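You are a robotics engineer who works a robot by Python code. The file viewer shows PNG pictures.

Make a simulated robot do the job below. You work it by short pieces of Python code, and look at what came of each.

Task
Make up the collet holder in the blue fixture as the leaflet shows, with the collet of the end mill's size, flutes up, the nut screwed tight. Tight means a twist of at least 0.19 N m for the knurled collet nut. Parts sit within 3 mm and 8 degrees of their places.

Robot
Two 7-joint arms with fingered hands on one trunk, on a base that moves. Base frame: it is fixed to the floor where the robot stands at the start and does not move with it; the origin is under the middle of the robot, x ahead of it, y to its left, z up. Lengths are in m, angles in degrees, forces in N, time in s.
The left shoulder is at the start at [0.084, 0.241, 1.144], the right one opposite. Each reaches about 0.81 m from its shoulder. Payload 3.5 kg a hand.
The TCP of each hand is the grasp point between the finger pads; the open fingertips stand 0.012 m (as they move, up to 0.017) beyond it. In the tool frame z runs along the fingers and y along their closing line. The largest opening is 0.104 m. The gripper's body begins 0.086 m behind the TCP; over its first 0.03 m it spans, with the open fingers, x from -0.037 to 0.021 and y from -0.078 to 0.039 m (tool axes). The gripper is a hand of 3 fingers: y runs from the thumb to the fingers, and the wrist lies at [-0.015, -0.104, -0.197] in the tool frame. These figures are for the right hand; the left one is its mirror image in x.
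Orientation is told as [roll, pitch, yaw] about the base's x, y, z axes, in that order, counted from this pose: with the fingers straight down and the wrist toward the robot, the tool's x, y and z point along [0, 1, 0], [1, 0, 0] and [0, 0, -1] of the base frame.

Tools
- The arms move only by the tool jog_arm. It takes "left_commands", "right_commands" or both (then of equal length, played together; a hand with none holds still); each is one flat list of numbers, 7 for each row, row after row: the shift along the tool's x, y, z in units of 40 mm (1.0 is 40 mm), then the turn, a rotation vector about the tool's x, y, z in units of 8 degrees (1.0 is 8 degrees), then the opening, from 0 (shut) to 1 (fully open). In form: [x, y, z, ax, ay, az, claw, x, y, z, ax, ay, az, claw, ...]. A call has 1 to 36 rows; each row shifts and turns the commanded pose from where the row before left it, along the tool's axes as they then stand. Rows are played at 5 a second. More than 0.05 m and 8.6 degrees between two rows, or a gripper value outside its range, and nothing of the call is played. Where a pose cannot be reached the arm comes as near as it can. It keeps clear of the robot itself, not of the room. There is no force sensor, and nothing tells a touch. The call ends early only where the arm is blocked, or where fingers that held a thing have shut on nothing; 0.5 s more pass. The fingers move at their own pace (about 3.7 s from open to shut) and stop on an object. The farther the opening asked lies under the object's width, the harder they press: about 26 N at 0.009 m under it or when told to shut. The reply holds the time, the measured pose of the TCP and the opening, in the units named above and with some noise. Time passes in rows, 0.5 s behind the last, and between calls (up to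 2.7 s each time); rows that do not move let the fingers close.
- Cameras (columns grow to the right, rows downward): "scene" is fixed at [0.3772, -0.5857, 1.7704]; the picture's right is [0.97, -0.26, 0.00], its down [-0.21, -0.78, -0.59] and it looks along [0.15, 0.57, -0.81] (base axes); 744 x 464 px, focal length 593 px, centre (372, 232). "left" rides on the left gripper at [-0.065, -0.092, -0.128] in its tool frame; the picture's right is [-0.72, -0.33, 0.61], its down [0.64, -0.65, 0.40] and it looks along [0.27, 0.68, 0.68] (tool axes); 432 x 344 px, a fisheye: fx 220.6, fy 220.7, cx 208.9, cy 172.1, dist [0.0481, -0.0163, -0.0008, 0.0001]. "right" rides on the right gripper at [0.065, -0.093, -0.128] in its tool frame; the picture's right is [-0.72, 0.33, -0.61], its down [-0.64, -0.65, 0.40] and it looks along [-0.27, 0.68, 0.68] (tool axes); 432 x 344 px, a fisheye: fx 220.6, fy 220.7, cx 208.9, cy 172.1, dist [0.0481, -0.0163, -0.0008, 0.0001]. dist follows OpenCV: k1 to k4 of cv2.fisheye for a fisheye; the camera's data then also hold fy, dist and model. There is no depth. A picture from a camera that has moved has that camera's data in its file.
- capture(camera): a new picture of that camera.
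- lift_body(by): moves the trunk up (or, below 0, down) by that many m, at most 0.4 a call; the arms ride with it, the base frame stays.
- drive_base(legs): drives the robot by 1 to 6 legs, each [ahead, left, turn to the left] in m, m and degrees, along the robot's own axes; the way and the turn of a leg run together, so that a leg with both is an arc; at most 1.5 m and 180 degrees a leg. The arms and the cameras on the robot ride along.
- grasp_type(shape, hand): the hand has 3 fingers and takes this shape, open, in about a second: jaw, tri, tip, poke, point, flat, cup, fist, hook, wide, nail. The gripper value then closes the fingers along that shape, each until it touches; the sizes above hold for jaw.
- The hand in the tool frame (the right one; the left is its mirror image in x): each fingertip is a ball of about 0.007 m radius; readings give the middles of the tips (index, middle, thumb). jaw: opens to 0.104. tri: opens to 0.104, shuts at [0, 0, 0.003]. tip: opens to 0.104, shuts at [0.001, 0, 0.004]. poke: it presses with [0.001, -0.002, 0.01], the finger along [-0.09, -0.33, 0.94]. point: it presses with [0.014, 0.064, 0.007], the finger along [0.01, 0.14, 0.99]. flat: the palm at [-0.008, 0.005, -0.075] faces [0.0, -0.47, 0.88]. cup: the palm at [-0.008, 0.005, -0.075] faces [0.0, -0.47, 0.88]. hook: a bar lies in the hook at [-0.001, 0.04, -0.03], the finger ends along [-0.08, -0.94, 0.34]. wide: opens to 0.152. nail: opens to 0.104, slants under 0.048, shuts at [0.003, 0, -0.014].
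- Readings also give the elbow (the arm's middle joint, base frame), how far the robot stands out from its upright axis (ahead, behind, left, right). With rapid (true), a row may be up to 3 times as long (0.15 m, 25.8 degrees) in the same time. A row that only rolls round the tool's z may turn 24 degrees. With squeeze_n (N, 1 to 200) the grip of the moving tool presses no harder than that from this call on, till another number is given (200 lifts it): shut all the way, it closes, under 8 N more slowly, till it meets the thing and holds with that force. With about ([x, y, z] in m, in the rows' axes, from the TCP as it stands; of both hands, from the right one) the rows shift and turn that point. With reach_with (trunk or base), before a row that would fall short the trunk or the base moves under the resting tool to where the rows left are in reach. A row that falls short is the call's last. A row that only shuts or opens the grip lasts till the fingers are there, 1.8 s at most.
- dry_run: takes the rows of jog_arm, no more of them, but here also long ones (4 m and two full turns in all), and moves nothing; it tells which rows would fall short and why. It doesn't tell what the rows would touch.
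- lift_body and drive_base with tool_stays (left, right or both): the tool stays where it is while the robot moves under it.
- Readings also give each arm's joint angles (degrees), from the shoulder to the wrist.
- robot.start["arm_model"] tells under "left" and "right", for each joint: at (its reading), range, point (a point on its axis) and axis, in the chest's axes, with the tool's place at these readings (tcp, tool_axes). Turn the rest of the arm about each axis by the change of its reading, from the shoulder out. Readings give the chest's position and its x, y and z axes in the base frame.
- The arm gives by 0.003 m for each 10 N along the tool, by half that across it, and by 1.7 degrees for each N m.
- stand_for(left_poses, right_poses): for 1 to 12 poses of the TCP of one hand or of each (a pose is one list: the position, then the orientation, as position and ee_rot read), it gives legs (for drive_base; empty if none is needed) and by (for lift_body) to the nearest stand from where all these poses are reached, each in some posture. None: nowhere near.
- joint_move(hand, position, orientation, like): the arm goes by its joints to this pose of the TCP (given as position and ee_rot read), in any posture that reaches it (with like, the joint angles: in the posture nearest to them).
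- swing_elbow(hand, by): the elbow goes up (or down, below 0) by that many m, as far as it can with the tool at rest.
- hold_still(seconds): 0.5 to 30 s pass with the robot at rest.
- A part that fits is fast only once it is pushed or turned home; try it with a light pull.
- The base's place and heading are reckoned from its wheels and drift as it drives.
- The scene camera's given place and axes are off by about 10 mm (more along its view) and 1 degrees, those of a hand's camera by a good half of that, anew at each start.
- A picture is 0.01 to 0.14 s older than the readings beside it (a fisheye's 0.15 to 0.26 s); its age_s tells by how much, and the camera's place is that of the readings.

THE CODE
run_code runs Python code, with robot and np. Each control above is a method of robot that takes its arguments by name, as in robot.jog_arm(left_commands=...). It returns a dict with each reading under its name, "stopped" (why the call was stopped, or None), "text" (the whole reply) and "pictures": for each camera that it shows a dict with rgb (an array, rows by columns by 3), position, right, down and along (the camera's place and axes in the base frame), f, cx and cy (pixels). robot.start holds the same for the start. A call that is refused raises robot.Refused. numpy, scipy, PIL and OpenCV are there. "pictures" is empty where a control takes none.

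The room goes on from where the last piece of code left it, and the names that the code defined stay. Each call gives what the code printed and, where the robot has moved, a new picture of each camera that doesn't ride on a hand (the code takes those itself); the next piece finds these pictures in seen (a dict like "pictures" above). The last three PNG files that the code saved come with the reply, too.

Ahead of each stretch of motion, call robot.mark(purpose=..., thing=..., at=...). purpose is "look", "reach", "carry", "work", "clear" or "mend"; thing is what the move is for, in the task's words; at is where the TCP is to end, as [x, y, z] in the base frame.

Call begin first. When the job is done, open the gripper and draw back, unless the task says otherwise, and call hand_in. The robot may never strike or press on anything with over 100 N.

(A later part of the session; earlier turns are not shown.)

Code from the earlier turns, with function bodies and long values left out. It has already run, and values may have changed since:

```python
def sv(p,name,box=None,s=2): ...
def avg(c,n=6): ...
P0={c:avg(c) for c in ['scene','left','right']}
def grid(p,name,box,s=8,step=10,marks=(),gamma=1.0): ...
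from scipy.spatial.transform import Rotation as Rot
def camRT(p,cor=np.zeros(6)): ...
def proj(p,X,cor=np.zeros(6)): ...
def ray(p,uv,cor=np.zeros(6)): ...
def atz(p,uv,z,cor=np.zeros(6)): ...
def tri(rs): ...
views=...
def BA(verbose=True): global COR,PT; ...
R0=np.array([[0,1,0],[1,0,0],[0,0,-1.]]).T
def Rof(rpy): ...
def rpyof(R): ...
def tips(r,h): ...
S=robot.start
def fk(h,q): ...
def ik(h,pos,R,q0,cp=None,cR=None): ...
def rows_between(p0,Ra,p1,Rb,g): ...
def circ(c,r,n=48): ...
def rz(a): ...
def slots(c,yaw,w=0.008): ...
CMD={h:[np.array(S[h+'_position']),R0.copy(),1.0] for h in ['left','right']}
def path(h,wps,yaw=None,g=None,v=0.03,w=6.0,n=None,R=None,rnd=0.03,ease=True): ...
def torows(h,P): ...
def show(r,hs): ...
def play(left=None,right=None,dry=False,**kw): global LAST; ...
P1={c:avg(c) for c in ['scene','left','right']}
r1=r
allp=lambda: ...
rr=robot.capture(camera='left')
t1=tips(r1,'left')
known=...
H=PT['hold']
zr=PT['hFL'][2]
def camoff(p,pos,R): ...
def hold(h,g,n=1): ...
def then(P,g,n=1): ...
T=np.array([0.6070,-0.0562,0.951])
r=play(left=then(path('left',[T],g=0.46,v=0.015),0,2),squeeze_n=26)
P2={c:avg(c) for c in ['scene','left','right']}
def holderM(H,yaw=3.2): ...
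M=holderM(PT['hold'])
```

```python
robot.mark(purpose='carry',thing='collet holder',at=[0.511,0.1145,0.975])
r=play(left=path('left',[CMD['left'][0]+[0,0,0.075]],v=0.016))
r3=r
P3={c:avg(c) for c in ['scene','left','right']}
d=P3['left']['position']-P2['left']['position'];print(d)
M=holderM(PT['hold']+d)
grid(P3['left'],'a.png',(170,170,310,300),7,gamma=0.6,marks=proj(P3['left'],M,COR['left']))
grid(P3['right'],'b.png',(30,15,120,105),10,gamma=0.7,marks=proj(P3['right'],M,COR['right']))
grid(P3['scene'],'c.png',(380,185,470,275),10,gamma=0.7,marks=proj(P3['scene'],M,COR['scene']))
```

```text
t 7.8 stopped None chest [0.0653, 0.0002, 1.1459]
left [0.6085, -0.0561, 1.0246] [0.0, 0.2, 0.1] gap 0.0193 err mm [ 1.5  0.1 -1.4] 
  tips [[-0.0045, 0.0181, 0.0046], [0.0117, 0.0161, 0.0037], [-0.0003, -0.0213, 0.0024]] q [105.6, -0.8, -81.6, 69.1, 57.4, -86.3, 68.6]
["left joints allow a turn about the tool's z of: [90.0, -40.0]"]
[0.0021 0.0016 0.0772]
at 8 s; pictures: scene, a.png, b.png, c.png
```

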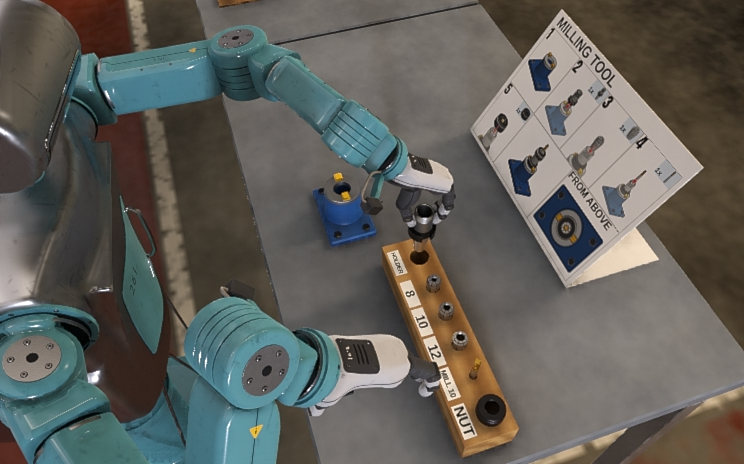

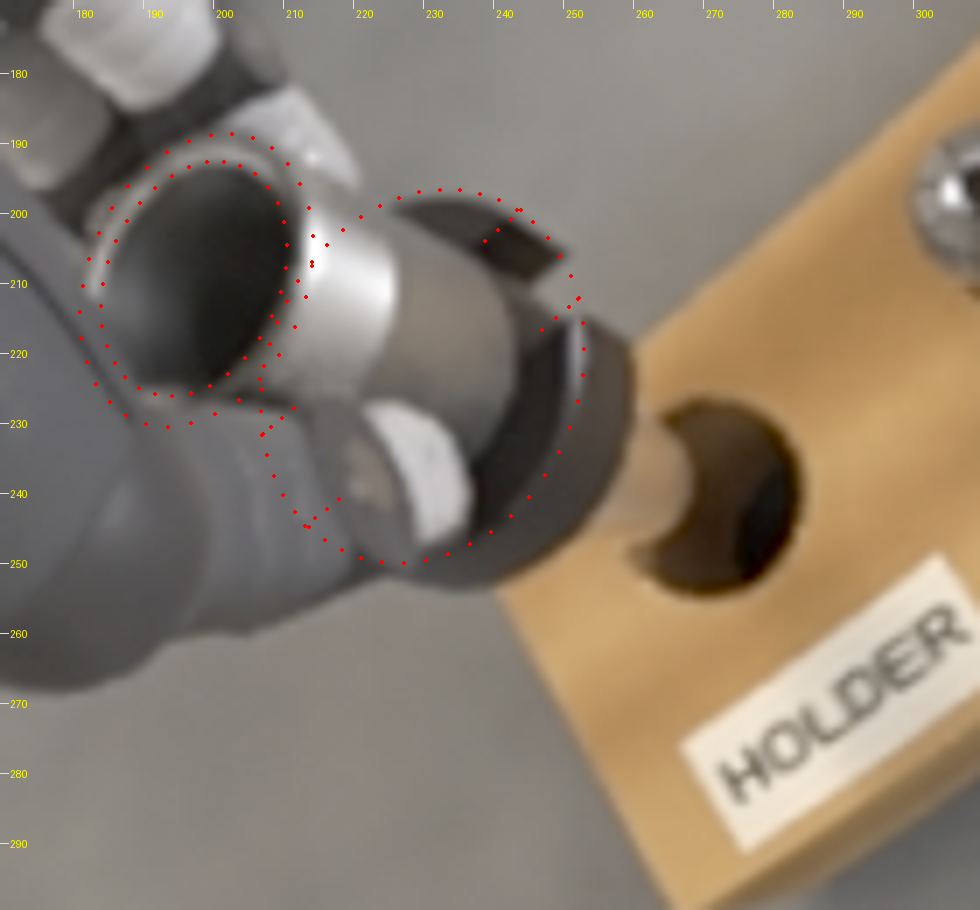

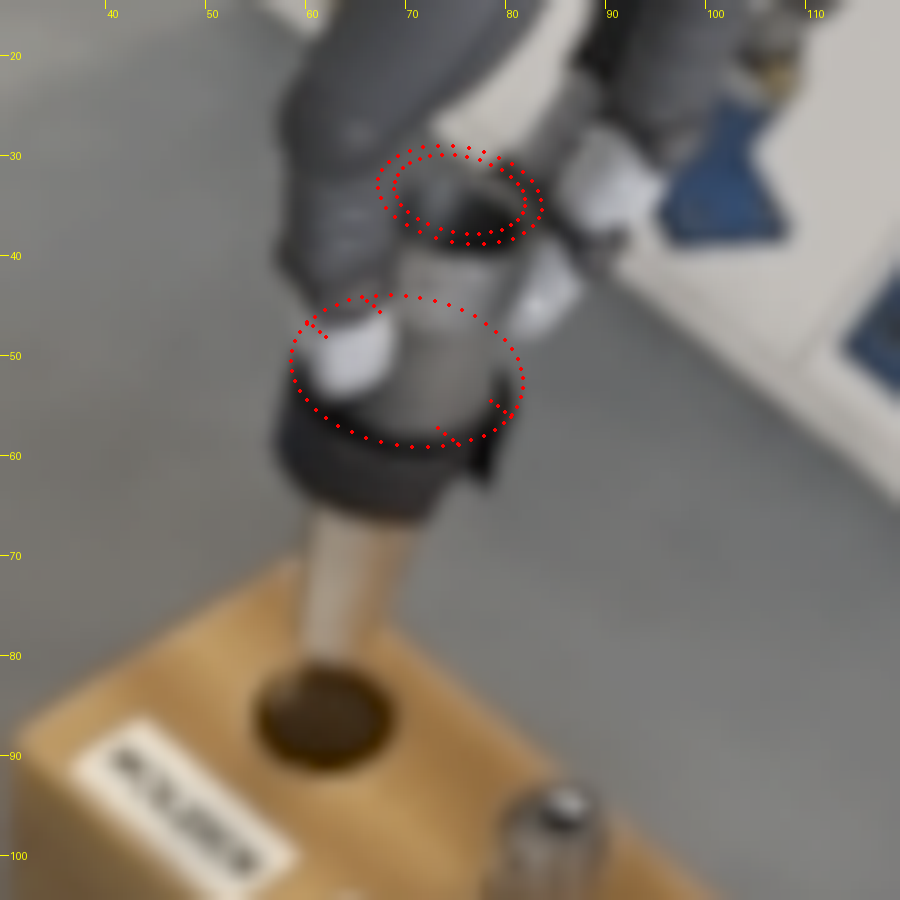

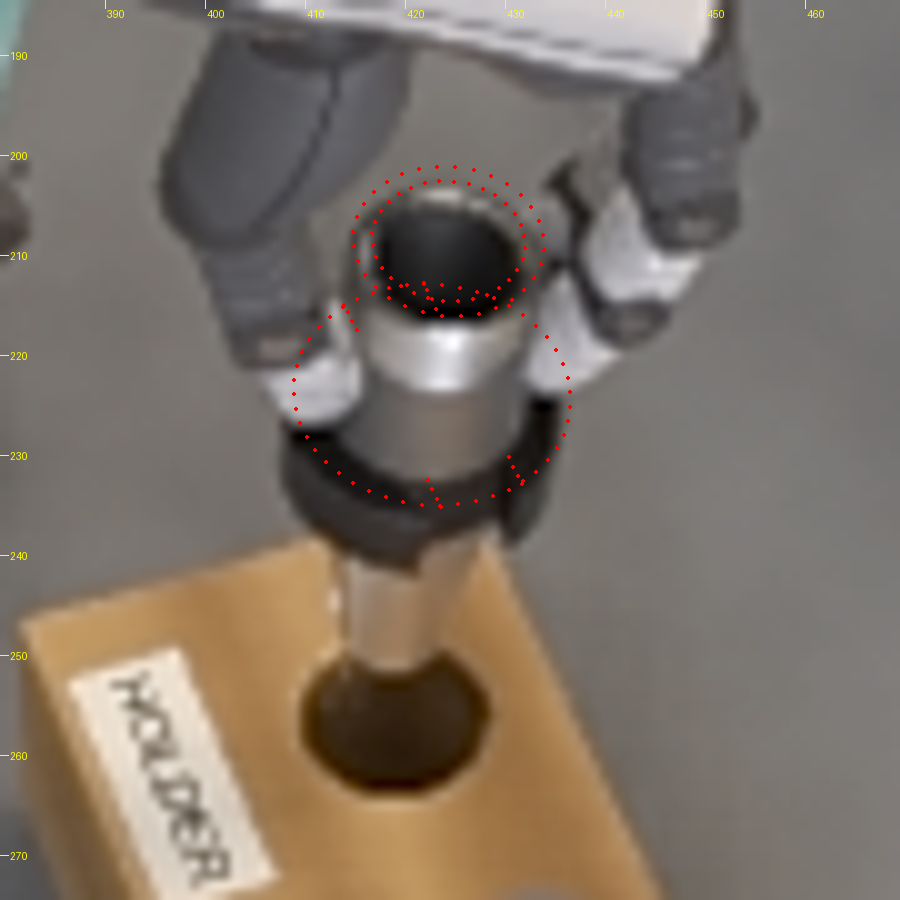

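```python
T=np.array([0.5120,0.1145,1.038])
P=path('left',[(0.575,0.0,1.052),(0.52,0.10,1.052),T],v=0.028)
r=play(left=P)
r4=r
P4={c:avg(c) for c in ['scene','left','right']}
def fixM(F,yaw=3.2):
    F=np.array(F);return np.r_[circ(F,0.016,32),circ(F,0.033),slots(F+[0,0,0.008],yaw,0.006)]
M=np.r_[fixM(PT['fix']),allp()]
grid(P4['left'],'a.png',(170,160,340,320),6,gamma=0.6,marks=proj(P4['left'],M,COR['left']))
grid(P4['scene'],'c.png',(295,115,395,245),8,gamma=0.7,marks=proj(P4['scene'],M,COR['scene']))
sv(P4['left'],'b.png',None,2.5)
```

```text
t 10.3 stopped None chest [0.064, 0.0009, 1.149]
left [0.5123, 0.1147, 1.0386] [0.0, 0.1, 0.0] gap 0.0193 err mm [0.3 0.2 0.6] 
  tips [[-0.0045, 0.0181, 0.0046], [0.0117, 0.0161, 0.0037], [-0.0003, -0.0213, 0.0024]] q [104.5, 35.7, -76.6, 116.5, 63.5, -95.5, 76.4]
["left joints allow a turn about the tool's z of: [200.0, -140.0]"]
at 10 s; pictures: scene, a.png, c.png, b.png
```

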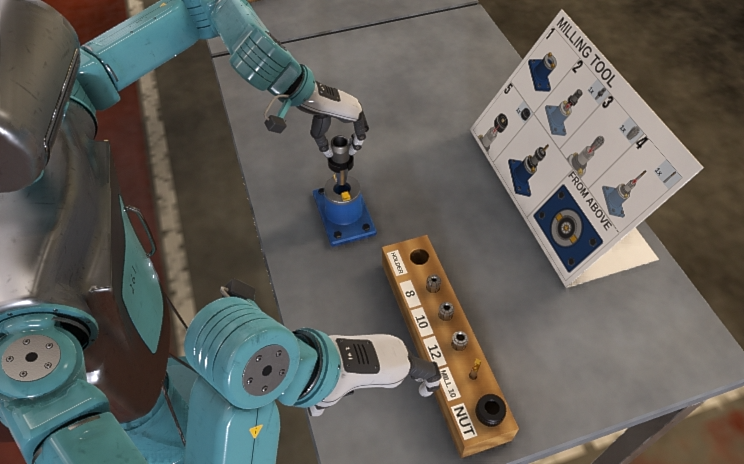

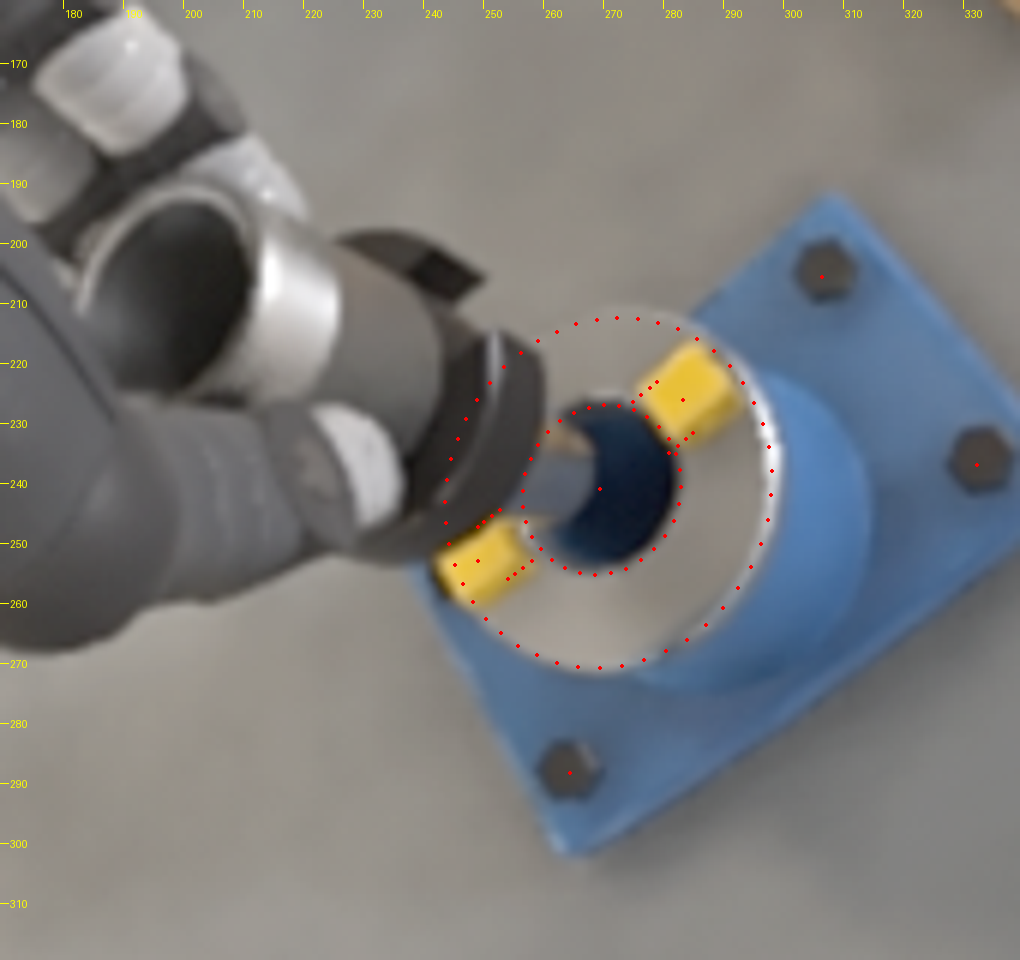

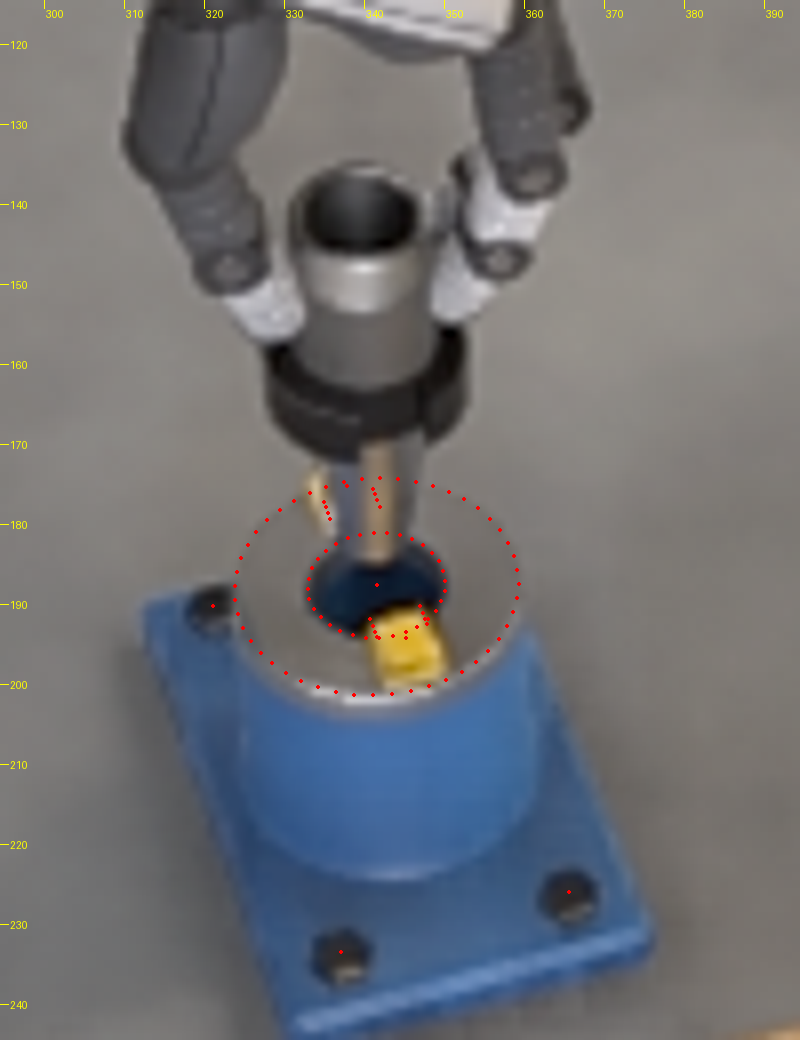

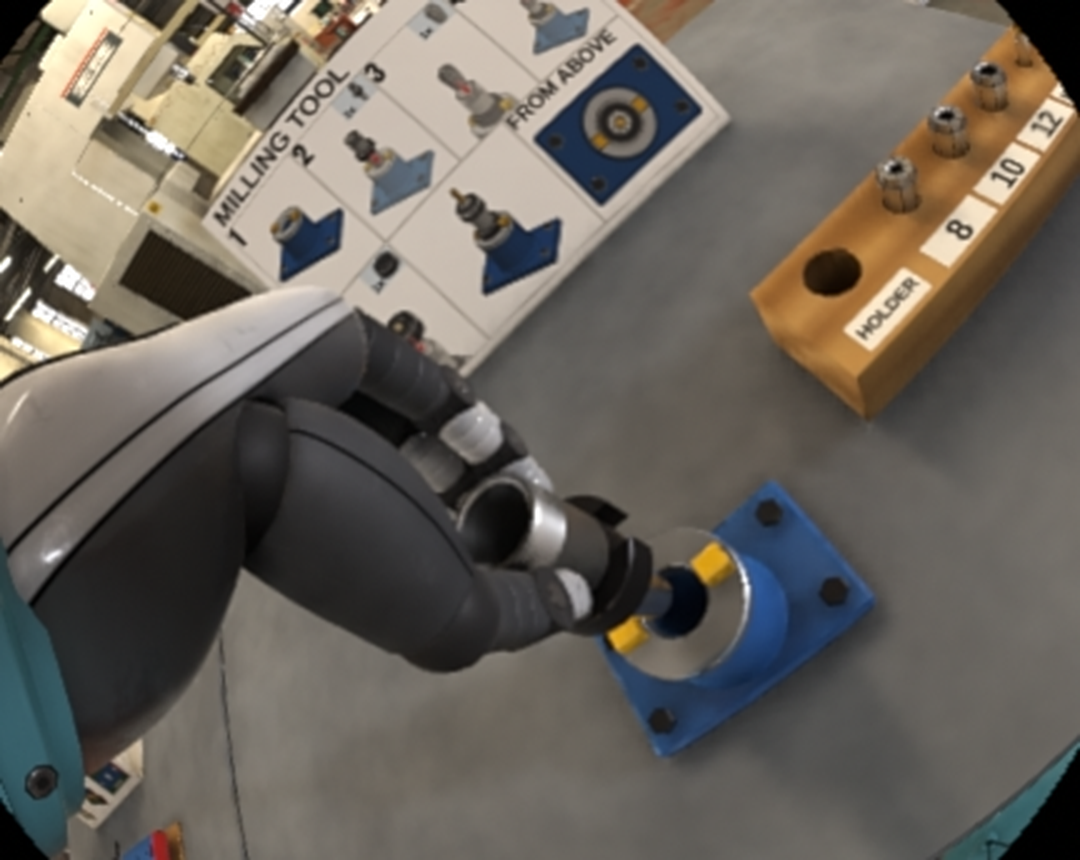

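```python
views.append(('left',P4['left'],dict(fix=(269.2,240.5),bFR=(307.1,204.6),bNR=(332.7,236.1),bNL=(264.3,287.8),dogR=(283.2,224.6),dogL=(248.6,253))))
from scipy.ndimage import map_coordinates,gaussian_filter
def edges(p,X,cor,rad=2.5,sign=0,gamma=0.6):
    """X closed/open curve of 3D points -> strongest edge along the normal"""
    uv=proj(p,X,cor);t=np.gradient(uv,axis=0);n=np.c_[t[:,1],-t[:,0]];n/=np.linalg.norm(n,axis=1)[:,None]
    a=gaussian_filter((p['rgb']/255.)**gamma,(0.5,0.5,0));s=np.arange(-rad-.5,rad+.51,0.1);out=[]
    for u,nn in zip(uv,n):
        q=u+s[:,None]*nn;v=np.array([map_coordinates(a[...,c],[q[:,1],q[:,0]],order=1) for c in range(3)])
        g=np.linalg.norm(v[:,10:]-v[:,:-10],axis=0);g=gaussian_filter(g,4);i=g.argmax()
        out.append(np.r_[q[i+5],nn,g[i]*(0<i<len(g)-1)])
    return np.array(out)
def arc(r,z,a0,a1,n=14): a=np.radians(np.linspace(a0,a1,n)); return np.c_[r*np.cos(a),r*np.sin(a),z+0*a]
def pose_pts(x,X): return x[:3]+X@Rot.from_rotvec([x[3],x[4],0]).as_matrix().T
top=tri([ray(P4['left'],(197.3,209.3),COR['left']),ray(P4['scene'],(339.3,141.0),COR['scene'])])
print(top,proj(P4['left'],top,COR['left']),proj(P4['scene'],top,COR['scene']))
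def HM(yaw): return np.r_[circ([0,0,0],0.012,24),circ([0,0,-0.04],0.0225,36),circ([0,0,-0.0555],0.0225,36),circ([0,0,-0.104],0.009,16),slots([0,0,-0.04],yaw,0.007),slots([0,0,-0.0555],yaw,0.007)]
x=np.r_[top,np.radians([0.5,2.0])]
M=pose_pts(x,HM(3.2))
grid(P4['left'],'a.png',(175,180,285,265),9,gamma=0.6,marks=proj(P4['left'],M,COR['left']))
grid(P4['scene'],'c.png',(315,128,370,200),13,gamma=0.7,marks=proj(P4['scene'],M,COR['scene']))
d=np.array([0.6070,-0.0562,1.026])-CMD['left'][0]
grid(P3['right'],'b.png',(45,20,100,95),12,gamma=0.7,marks=proj(P3['right'],M+d,COR['right']))
```

```text
[0.51203661 0.11443553 1.0568234 ] [197.97985999 209.39161436] [339.3584884  140.72756921]
at 10 s; pictures: a.png, c.png, b.png
```

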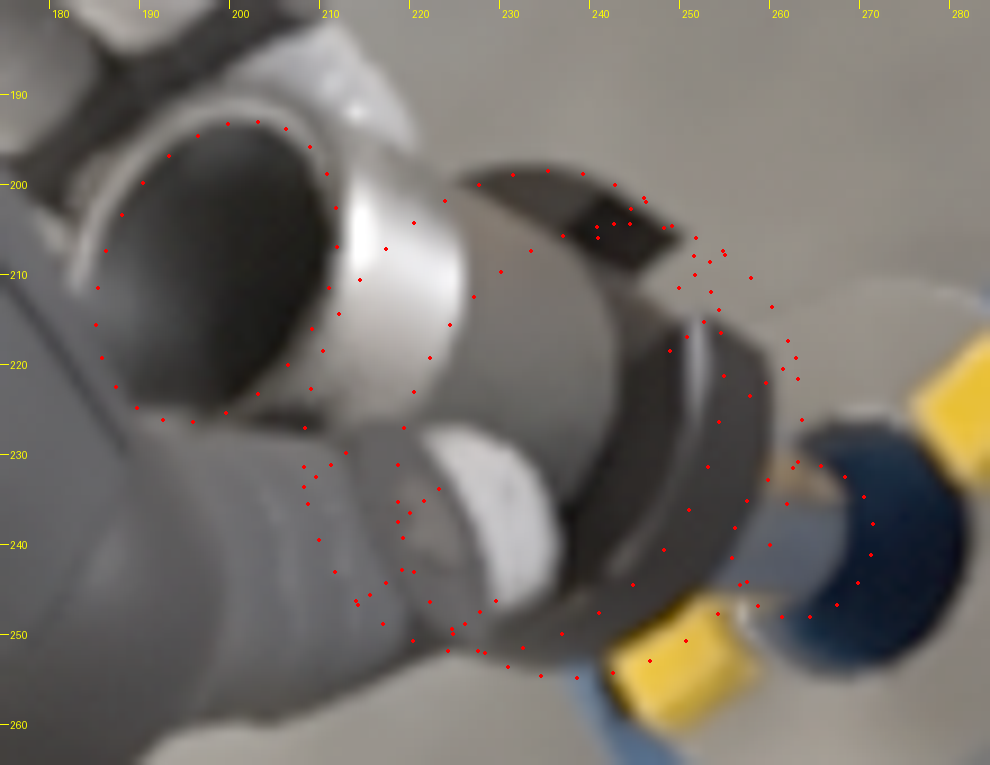

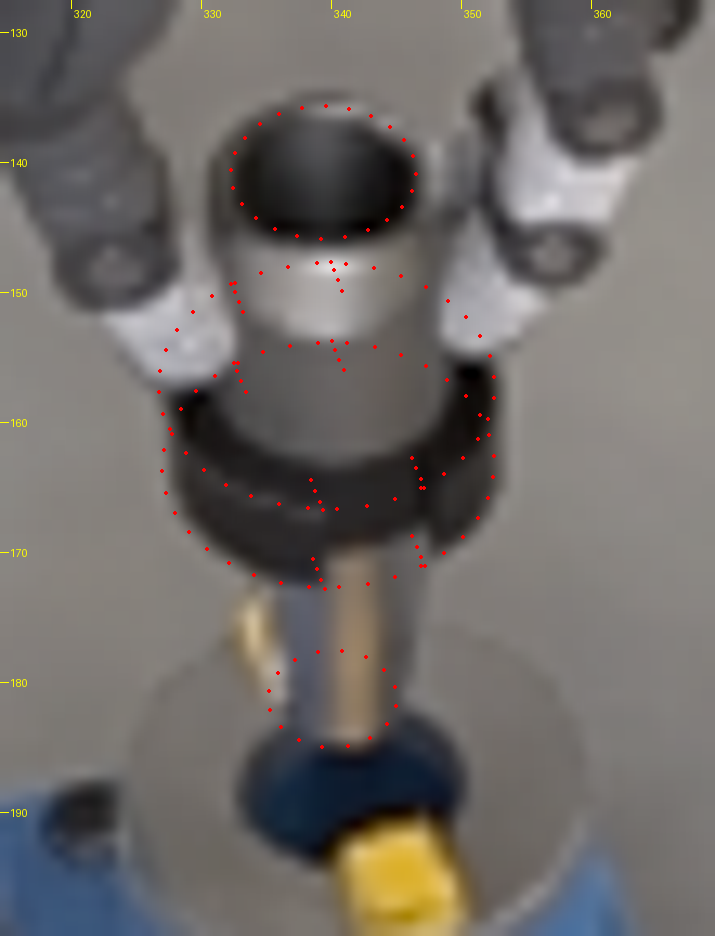

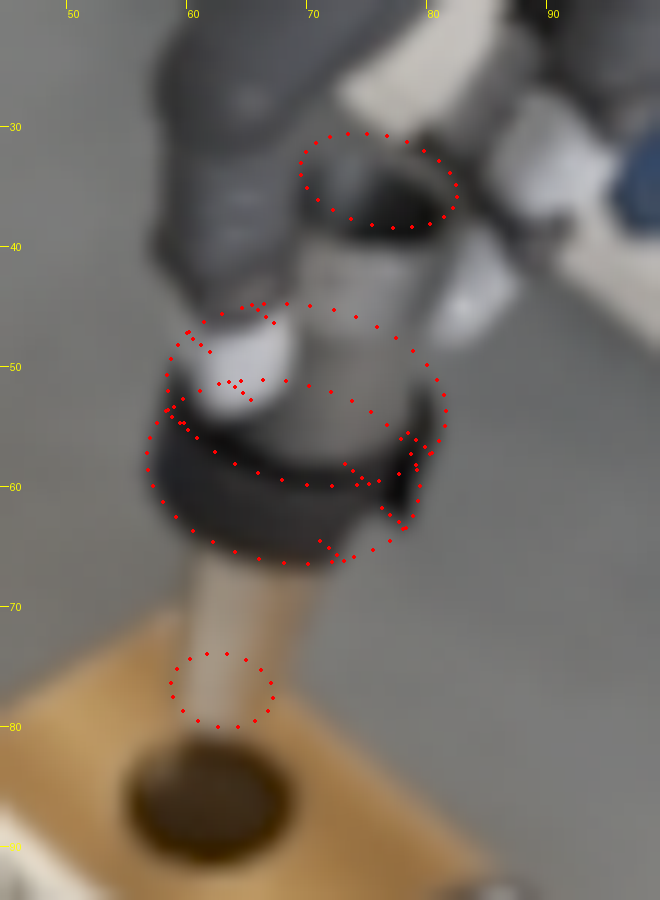

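```python
BA(False);print({k:np.round(PT[k],4) for k in ['hold','fix','dogL','dogR','c10','mill','nut','hFL']})
F=PT['fix'];T=np.array([F[0]+0.0003,F[1]-0.0009,0.951+F[2]-PT['hFL'][2]-0.001]);print(T)
assert abs(T[2]-0.974)<0.003 and np.linalg.norm(T[:2]-[0.5108,0.1146])<0.0015
def chain(h,segs):
    sv0=CMD[h];P=[]
    for kw in segs:
        P+=path(h,**kw);CMD[h]=list(P[-1])
    CMD[h]=sv0;return P
P=chain('left',[dict(wps=[T+[0,0,0.018]],R=Rof([-0.7,-1.2,0]),n=5,ease=False),dict(wps=[T],n=5,ease=False)])
r=play(left=P);r5=r
P5={c:avg(c) for c in ['scene','left']}
M=np.r_[pose_pts(np.r_[F+[0,0,0.056],0,0],HM(3.2)),circ(F,0.033)]
grid(P5['left'],'a.png',(175,180,295,280),8,gamma=0.6,marks=proj(P5['left'],M,COR['left']))
grid(P5['scene'],'c.png',(315,145,370,215),13,gamma=0.7,marks=proj(P5['scene'],M,COR['scene']))
```

```text
{'hold': array([ 0.6062, -0.0551,  0.967 ]), 'fix': array([0.5106, 0.1153, 0.9351]), 'dogL': array([0.5097, 0.1404, 0.943 ]), 'dogR': array([0.5125, 0.0913, 0.943 ]), 'c10': array([ 0.6126, -0.1744,  0.9361]), 'mill': array([ 0.6187, -0.2845,  0.9645]), 'nut': array([ 0.6215, -0.345 ,  0.9326]), 'hFL': array([ 0.5752, -0.0301,  0.9113])}
[0.51085768 0.11435003 0.9738006 ]
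t 12.8 stopped None chest [0.0635, 0.0008, 1.1491]
left [0.5103, 0.1145, 0.9748] [-1.0, -1.2, 0.0] gap 0.0193 err mm [-0.6  0.1  1. ] 
  tips [[-0.0074, 0.017, 0.0043], [0.0117, 0.0161, 0.0037], [-0.0003, -0.0213, 0.0024]] q [96.6, 37.7, -80.8, 120.6, 53.3, -90.8, 80.3]
["left joints allow a turn about the tool's z of: [220.0, -110.0]"]
at 13 s; pictures: scene, a.png, c.png
```

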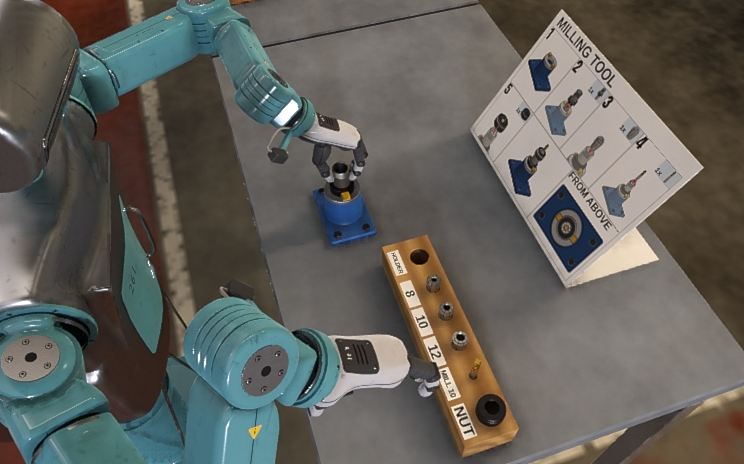

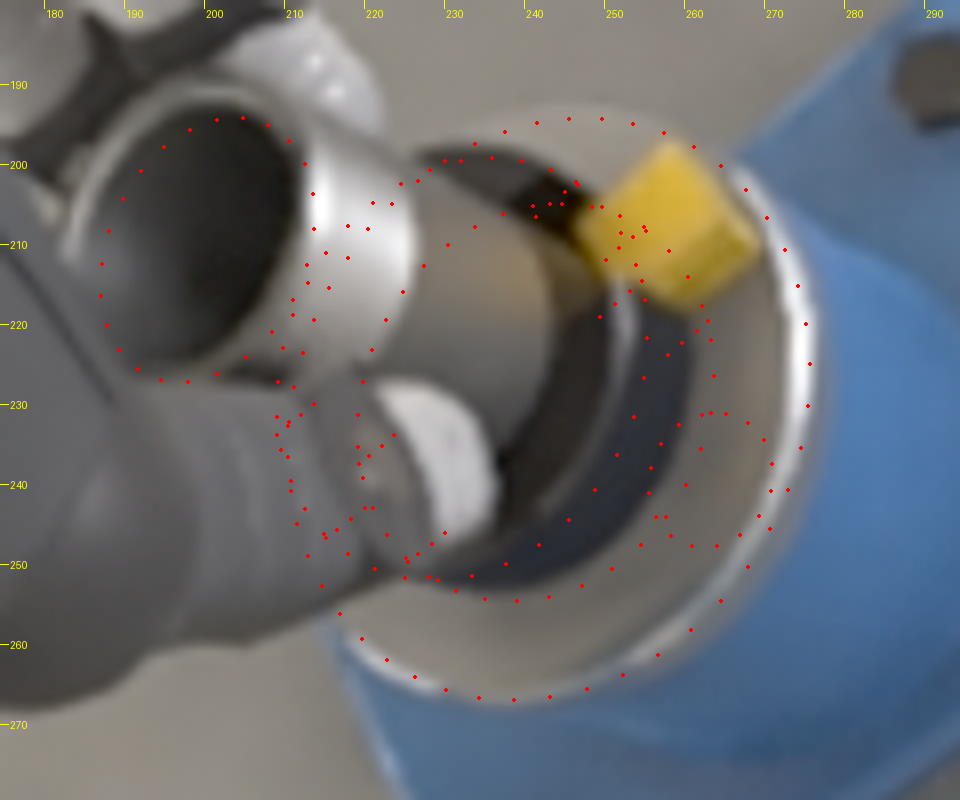

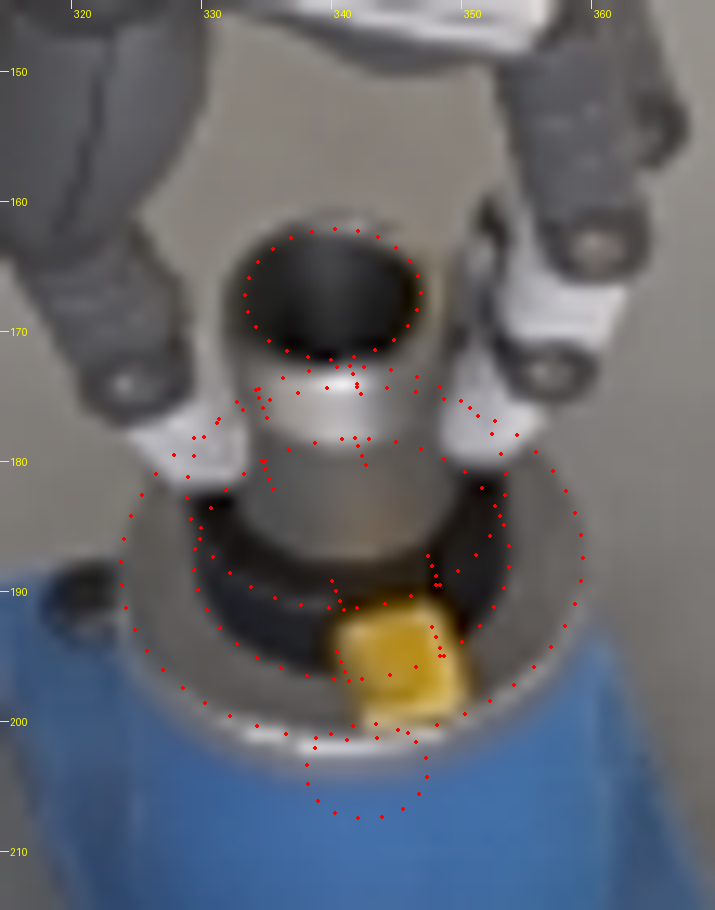

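```python
T=CMD['left'][0]-[0,0,0.003]
robot.mark(purpose='work',thing='collet holder',at=T.tolist())
r=play(left=path('left',[T],n=2,ease=False))
P6={c:avg(c) for c in ['scene','left']}
grid(P6['left'],'a.png',(175,180,295,280),8,gamma=0.6,marks=proj(P6['left'],M,COR['left']))
grid(P6['scene'],'c.png',(315,145,370,215),13,gamma=0.7,marks=proj(P6['scene'],M,COR['scene']))
```

```text
t 13.5 stopped None chest [0.0639, -0.0007, 1.1476]
left [0.5104, 0.1145, 0.9744] [-1.0, -1.4, 0.0] gap 0.0195 err mm [-0.5  0.1  3.6] 
  tips [[-0.0074, 0.017, 0.0043], [0.0107, 0.0143, 0.0045], [-0.0003, -0.0213, 0.0024]] q [96.5, 37.7, -80.8, 120.7, 53.0, -90.7, 80.4]
["left joints allow a turn about the tool's z of: [220.0, -110.0]"]
at 14 s; pictures: scene, a.png, c.png
```

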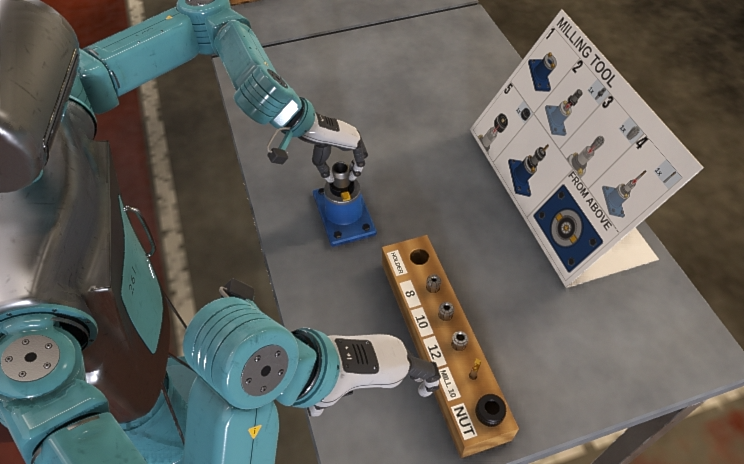

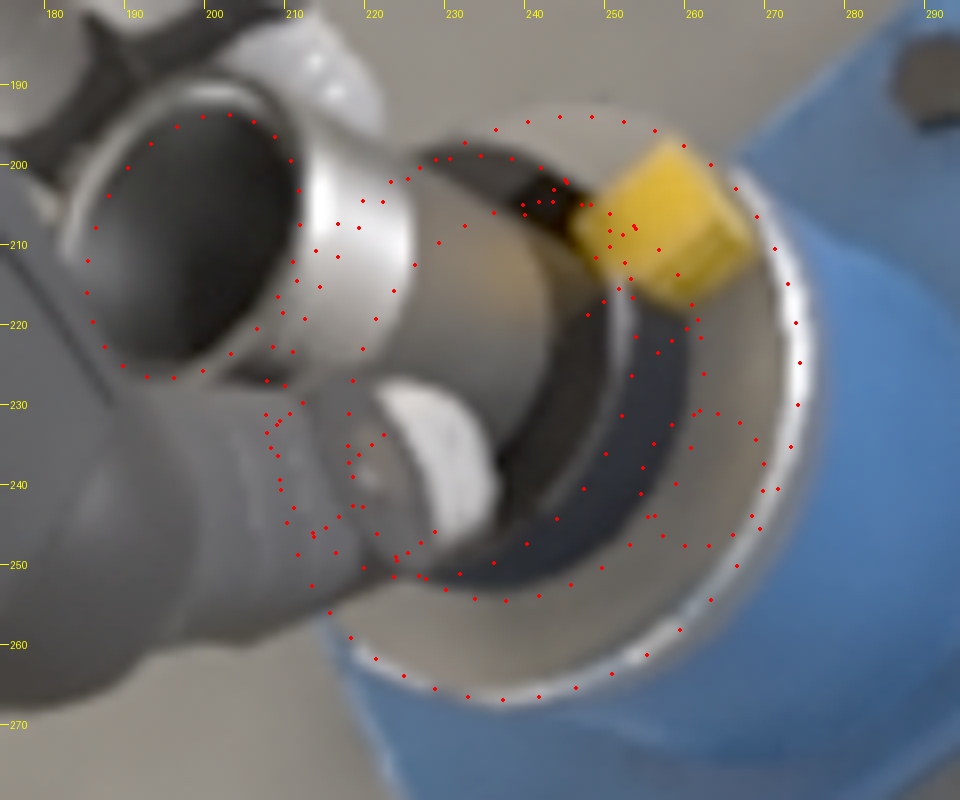

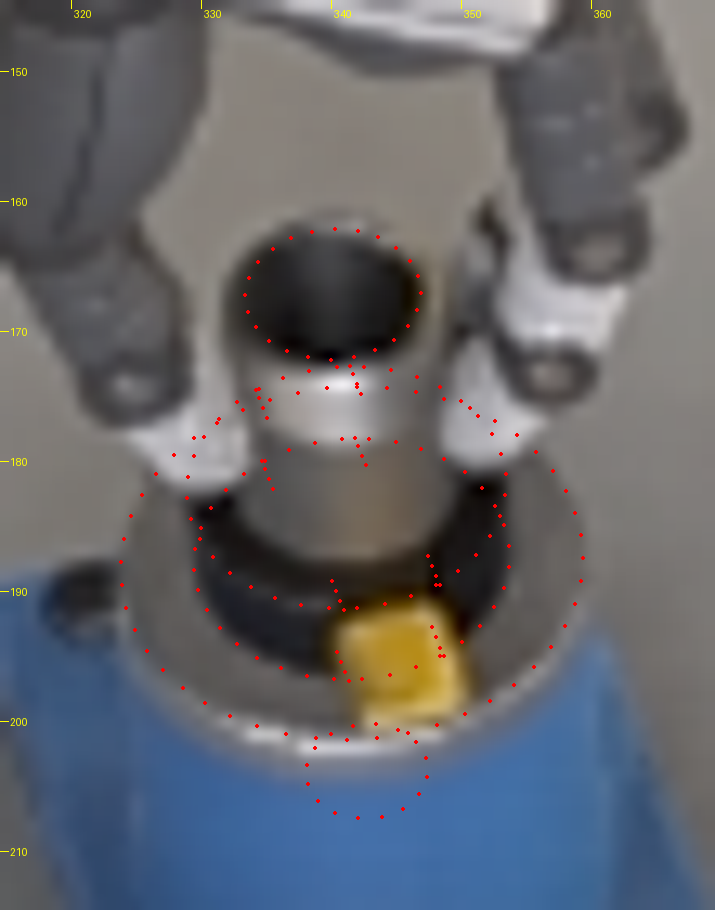

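```python
print('leaflet',[np.round(atz(P0['scene'],uv,0.861,COR['scene']),3) for uv in [(471,130),(567,287)]])
HT=np.array([0.5106,0.1153,0.9912])
CAMOFF={'left':np.array([-0.065,-0.092,-0.128]),'right':np.array([0.065,-0.093,-0.128])}
CAMR={h:R0.T@camRT(P0[h])[0] for h in CAMOFF}
def vcam(h,pos,R,rgb=None):
    p=dict(P0[h]);C=R@CAMR[h];p.update(position=np.array(pos)+R@CAMOFF[h],right=C[:,0],down=C[:,1],along=C[:,2])
    if rgb is not None:p['rgb']=rgb
    return p
for pos,rpy in [((0.60,0.30,0.99),(0,0,-72)),((0.59,0.29,1.02),(0,-12,-75)),((0.58,0.29,1.02),(-12,-8,-65)),((0.58,0.30,1.03),(-15,-10,-55))]:
    v=vcam('left',pos,Rof(rpy));print(pos,rpy,np.round(v['position'],3),np.round(proj(v,np.array([HT-[0,0,.05],HT,HT+[0,0,.07]]),COR['left'])).tolist())
```

```text
leaflet [array([0.833, 0.261, 0.861]), array([ 0.855, -0.157,  0.861])]
(0.6, 0.3, 0.99) (0, 0, -72) [0.51  0.367 1.118] [[275.0, 67.0], [256.0, 38.0], [221.0, -10.0]]
(0.59, 0.29, 1.02) (0, -12, -75) [0.497 0.386 1.126] [[290.0, 110.0], [271.0, 84.0], [238.0, 42.0]]
(0.58, 0.29, 1.02) (-12, -8, -65) [0.5   0.374 1.145] [[294.0, 124.0], [283.0, 95.0], [263.0, 47.0]]
(0.58, 0.3, 1.03) (-15, -10, -55) [0.49  0.377 1.152] [[316.0, 134.0], [309.0, 105.0], [295.0, 55.0]]
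at 14 s; pictures: none, as the robot has not moved
```

```python
LP=np.array([0.59,0.28,1.012]);LR=Rof([0,-14,-75])
p0=CMD['left'][0]
PL=chain('left',[dict(wps=[p0+[0,0,0.003]],g=0.3,n=1),dict(wps=[p0+[0,0,0.003]],g=0.52,n=1),dict(wps=[p0+[0,0,0.045]],n=3,ease=False),dict(wps=[p0+[0.012,0.03,0.062],LP],R=LR,n=14)])
YC=20.
C=PT['c10'];RC=Rof([0,0,YC])
TC=np.array([C[0],C[1],0.972])-RC@np.array([-0.002,-0.0005,0])
PR=path('right',[TC+[0,0,0.07],TC],yaw=YC,g=0.48,n=len(PL))
t=play(left=PL,right=PR,dry=True)
if 'every row is in reach' in t:
    robot.mark(purpose='clear',thing='collet holder',at=LP.tolist())
    r=play(left=PL[:5])
    robot.mark(purpose='reach',thing='collet 10',at=[float(TC[0]),float(TC[1]),0.931])
    r=play(left=PL[5:],right=path('right',[TC+[0,0,0.07],TC],yaw=YC,g=0.48,n=14));r7=r
    P7={c:avg(c) for c in ['scene','left','right']}
    sv(P7['left'],'a.png',None,2.5);sv(P7['right'],'b.png',None,2.5)
```

```text
19 rows: every row is in reach
left fingertips at the last pose, as now bent (base frame): [[0.588, 0.262, 1.012], [0.605, 0.268, 1.012], [0.585, 0.299, 1.004]]
right fingertips at the last pose, as now bent (base frame): [[0.665, -0.147, 0.969], [0.672, -0.162, 0.968], [0.557, -0.193, 0.97]]
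t 16.0 stopped None chest [0.0644, -0.0005, 1.1473]
left [0.5119, 0.1161, 1.0157] [-0.8, -1.2, 0.1] gap 0.0535 err mm [ 1.   1.7 -0.1] 
  tips [[-0.0053, 0.034, 0.0044], [0.0113, 0.034, 0.0044], [0.0001, -0.0346, 0.003]] q [101.7, 37.3, -78.2, 119.3, 59.4, -93.1, 78.5]
["left joints allow a turn about the tool's z of: [210.0, -130.0]"]
t 19.3 stopped None chest [0.066, 0.0001, 1.1474]
left [0.5905, 0.2802, 1.0137] [0.1, -14.2, -75.1] gap 0.0535 err mm [0.5 0.2 1.7] 
  tips [[-0.0053, 0.034, 0.0044], [0.0113, 0.034, 0.0044], [0.0001, -0.0346, 0.003]] q [89.2, 50.3, -62.2, 65.6, 120.4, -79.4, -61.9]
right [0.6134, -0.1735, 0.9717] [0.0, -0.3, 20.0] gap 0.0467 err mm [ 1.  -1.1 -0.3] 
  tips [[0.0065, 0.0299, 0.0049], [-0.0109, 0.0314, 0.0043], [-0.0003, -0.0297, 0.003]] q [80.8, 37.3, -56.9, 94.4, 57.4, -78.4, 28.0]
["left joints allow a turn about the tool's z of: [40.0, -220.0]", "right joints allow a turn about the tool's z of: [130.0, -90.0]"]
at 19 s; pictures: scene, a.png, b.png
```

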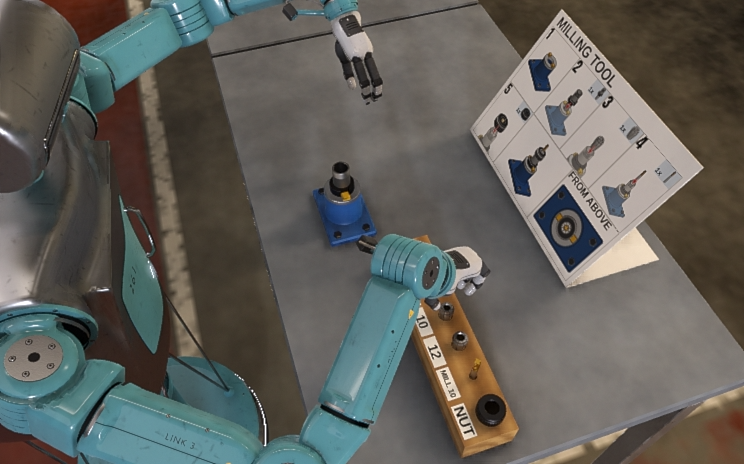

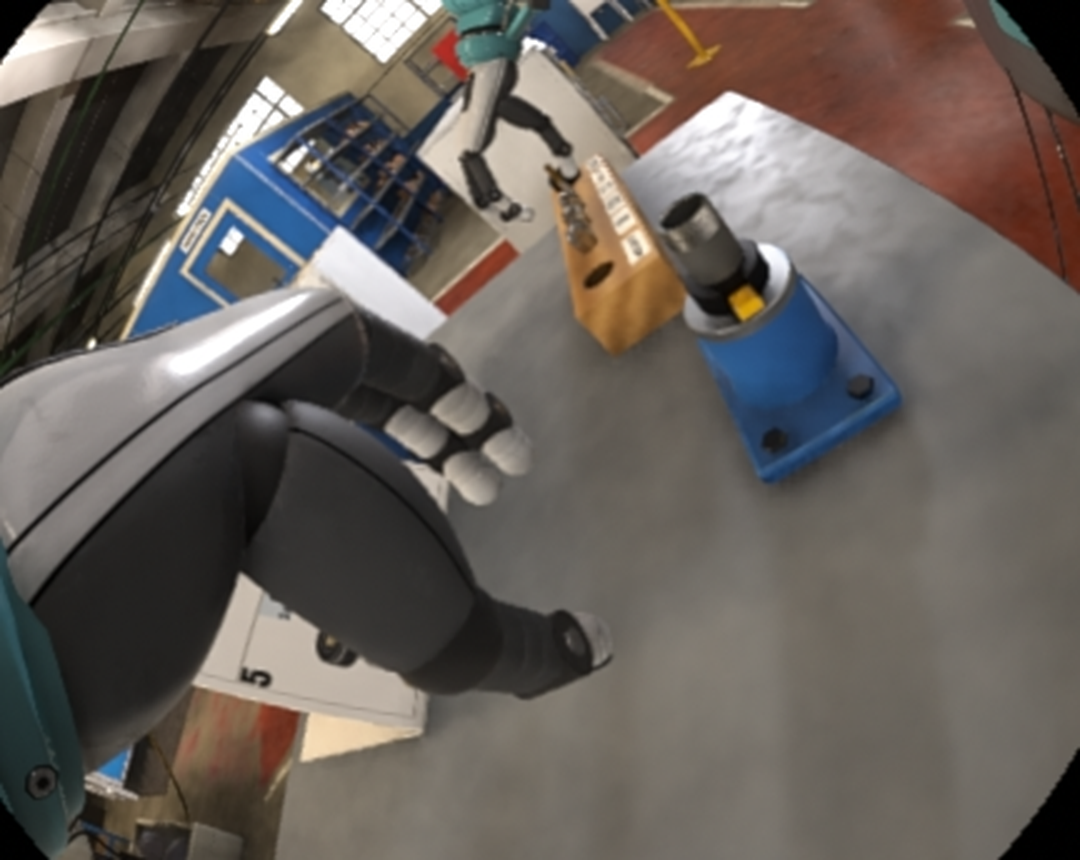

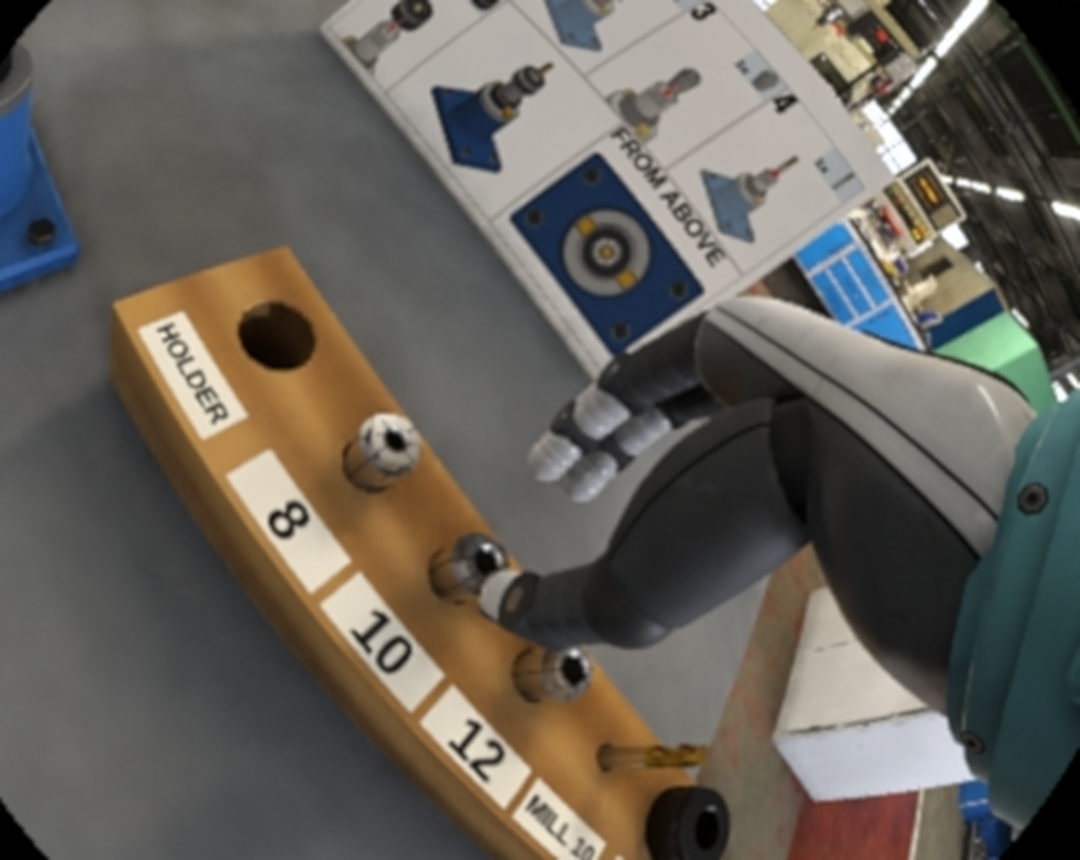

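```python
A=np.r_[allp(),[HT]]
grid(P7['right'],'a.png',(0,80,210,250),5,gamma=0.7,marks=proj(P7['right'],A,COR['right']))
grid(P7['right'],'b.png',(165,205,300,344),7,gamma=0.6,marks=proj(P7['right'],A,COR['right']))
grid(P7['left'],'c.png',(250,65,370,200),8,gamma=0.6,marks=proj(P7['left'],A,COR['left']))
print({k:np.round(proj(P7['right'],v,COR['right']),1).tolist() for k,v in PT.items()})
```

```text
{'bFR': [16.0, 91.6], 'bNL': [-36.7, 49.8], 'bNR': [-26.6, 107.6], 'c10': [192.8, 223.6], 'c12': [227.3, 266.7], 'c8': [156.6, 175.2], 'dogL': [-15.7, 12.5], 'dogR': [-11.7, 34.2], 'fix': [-14.6, 28.9], 'hFL': [72.3, 123.6], 'hFR': [98.4, 165.7], 'hNL': [54.0, 131.0], 'hNR': [80.0, 175.4], 'hold': [128.7, 98.8], 'mill': [279.4, 300.3], 'nFL': [244.9, 340.4], 'nFR': [266.6, 359.7], 'nNL': [235.9, 355.0], 'nNR': [259.5, 373.4], 'nut': [281.0, 330.4]}
at 19 s; pictures: a.png, b.png, c.png
```

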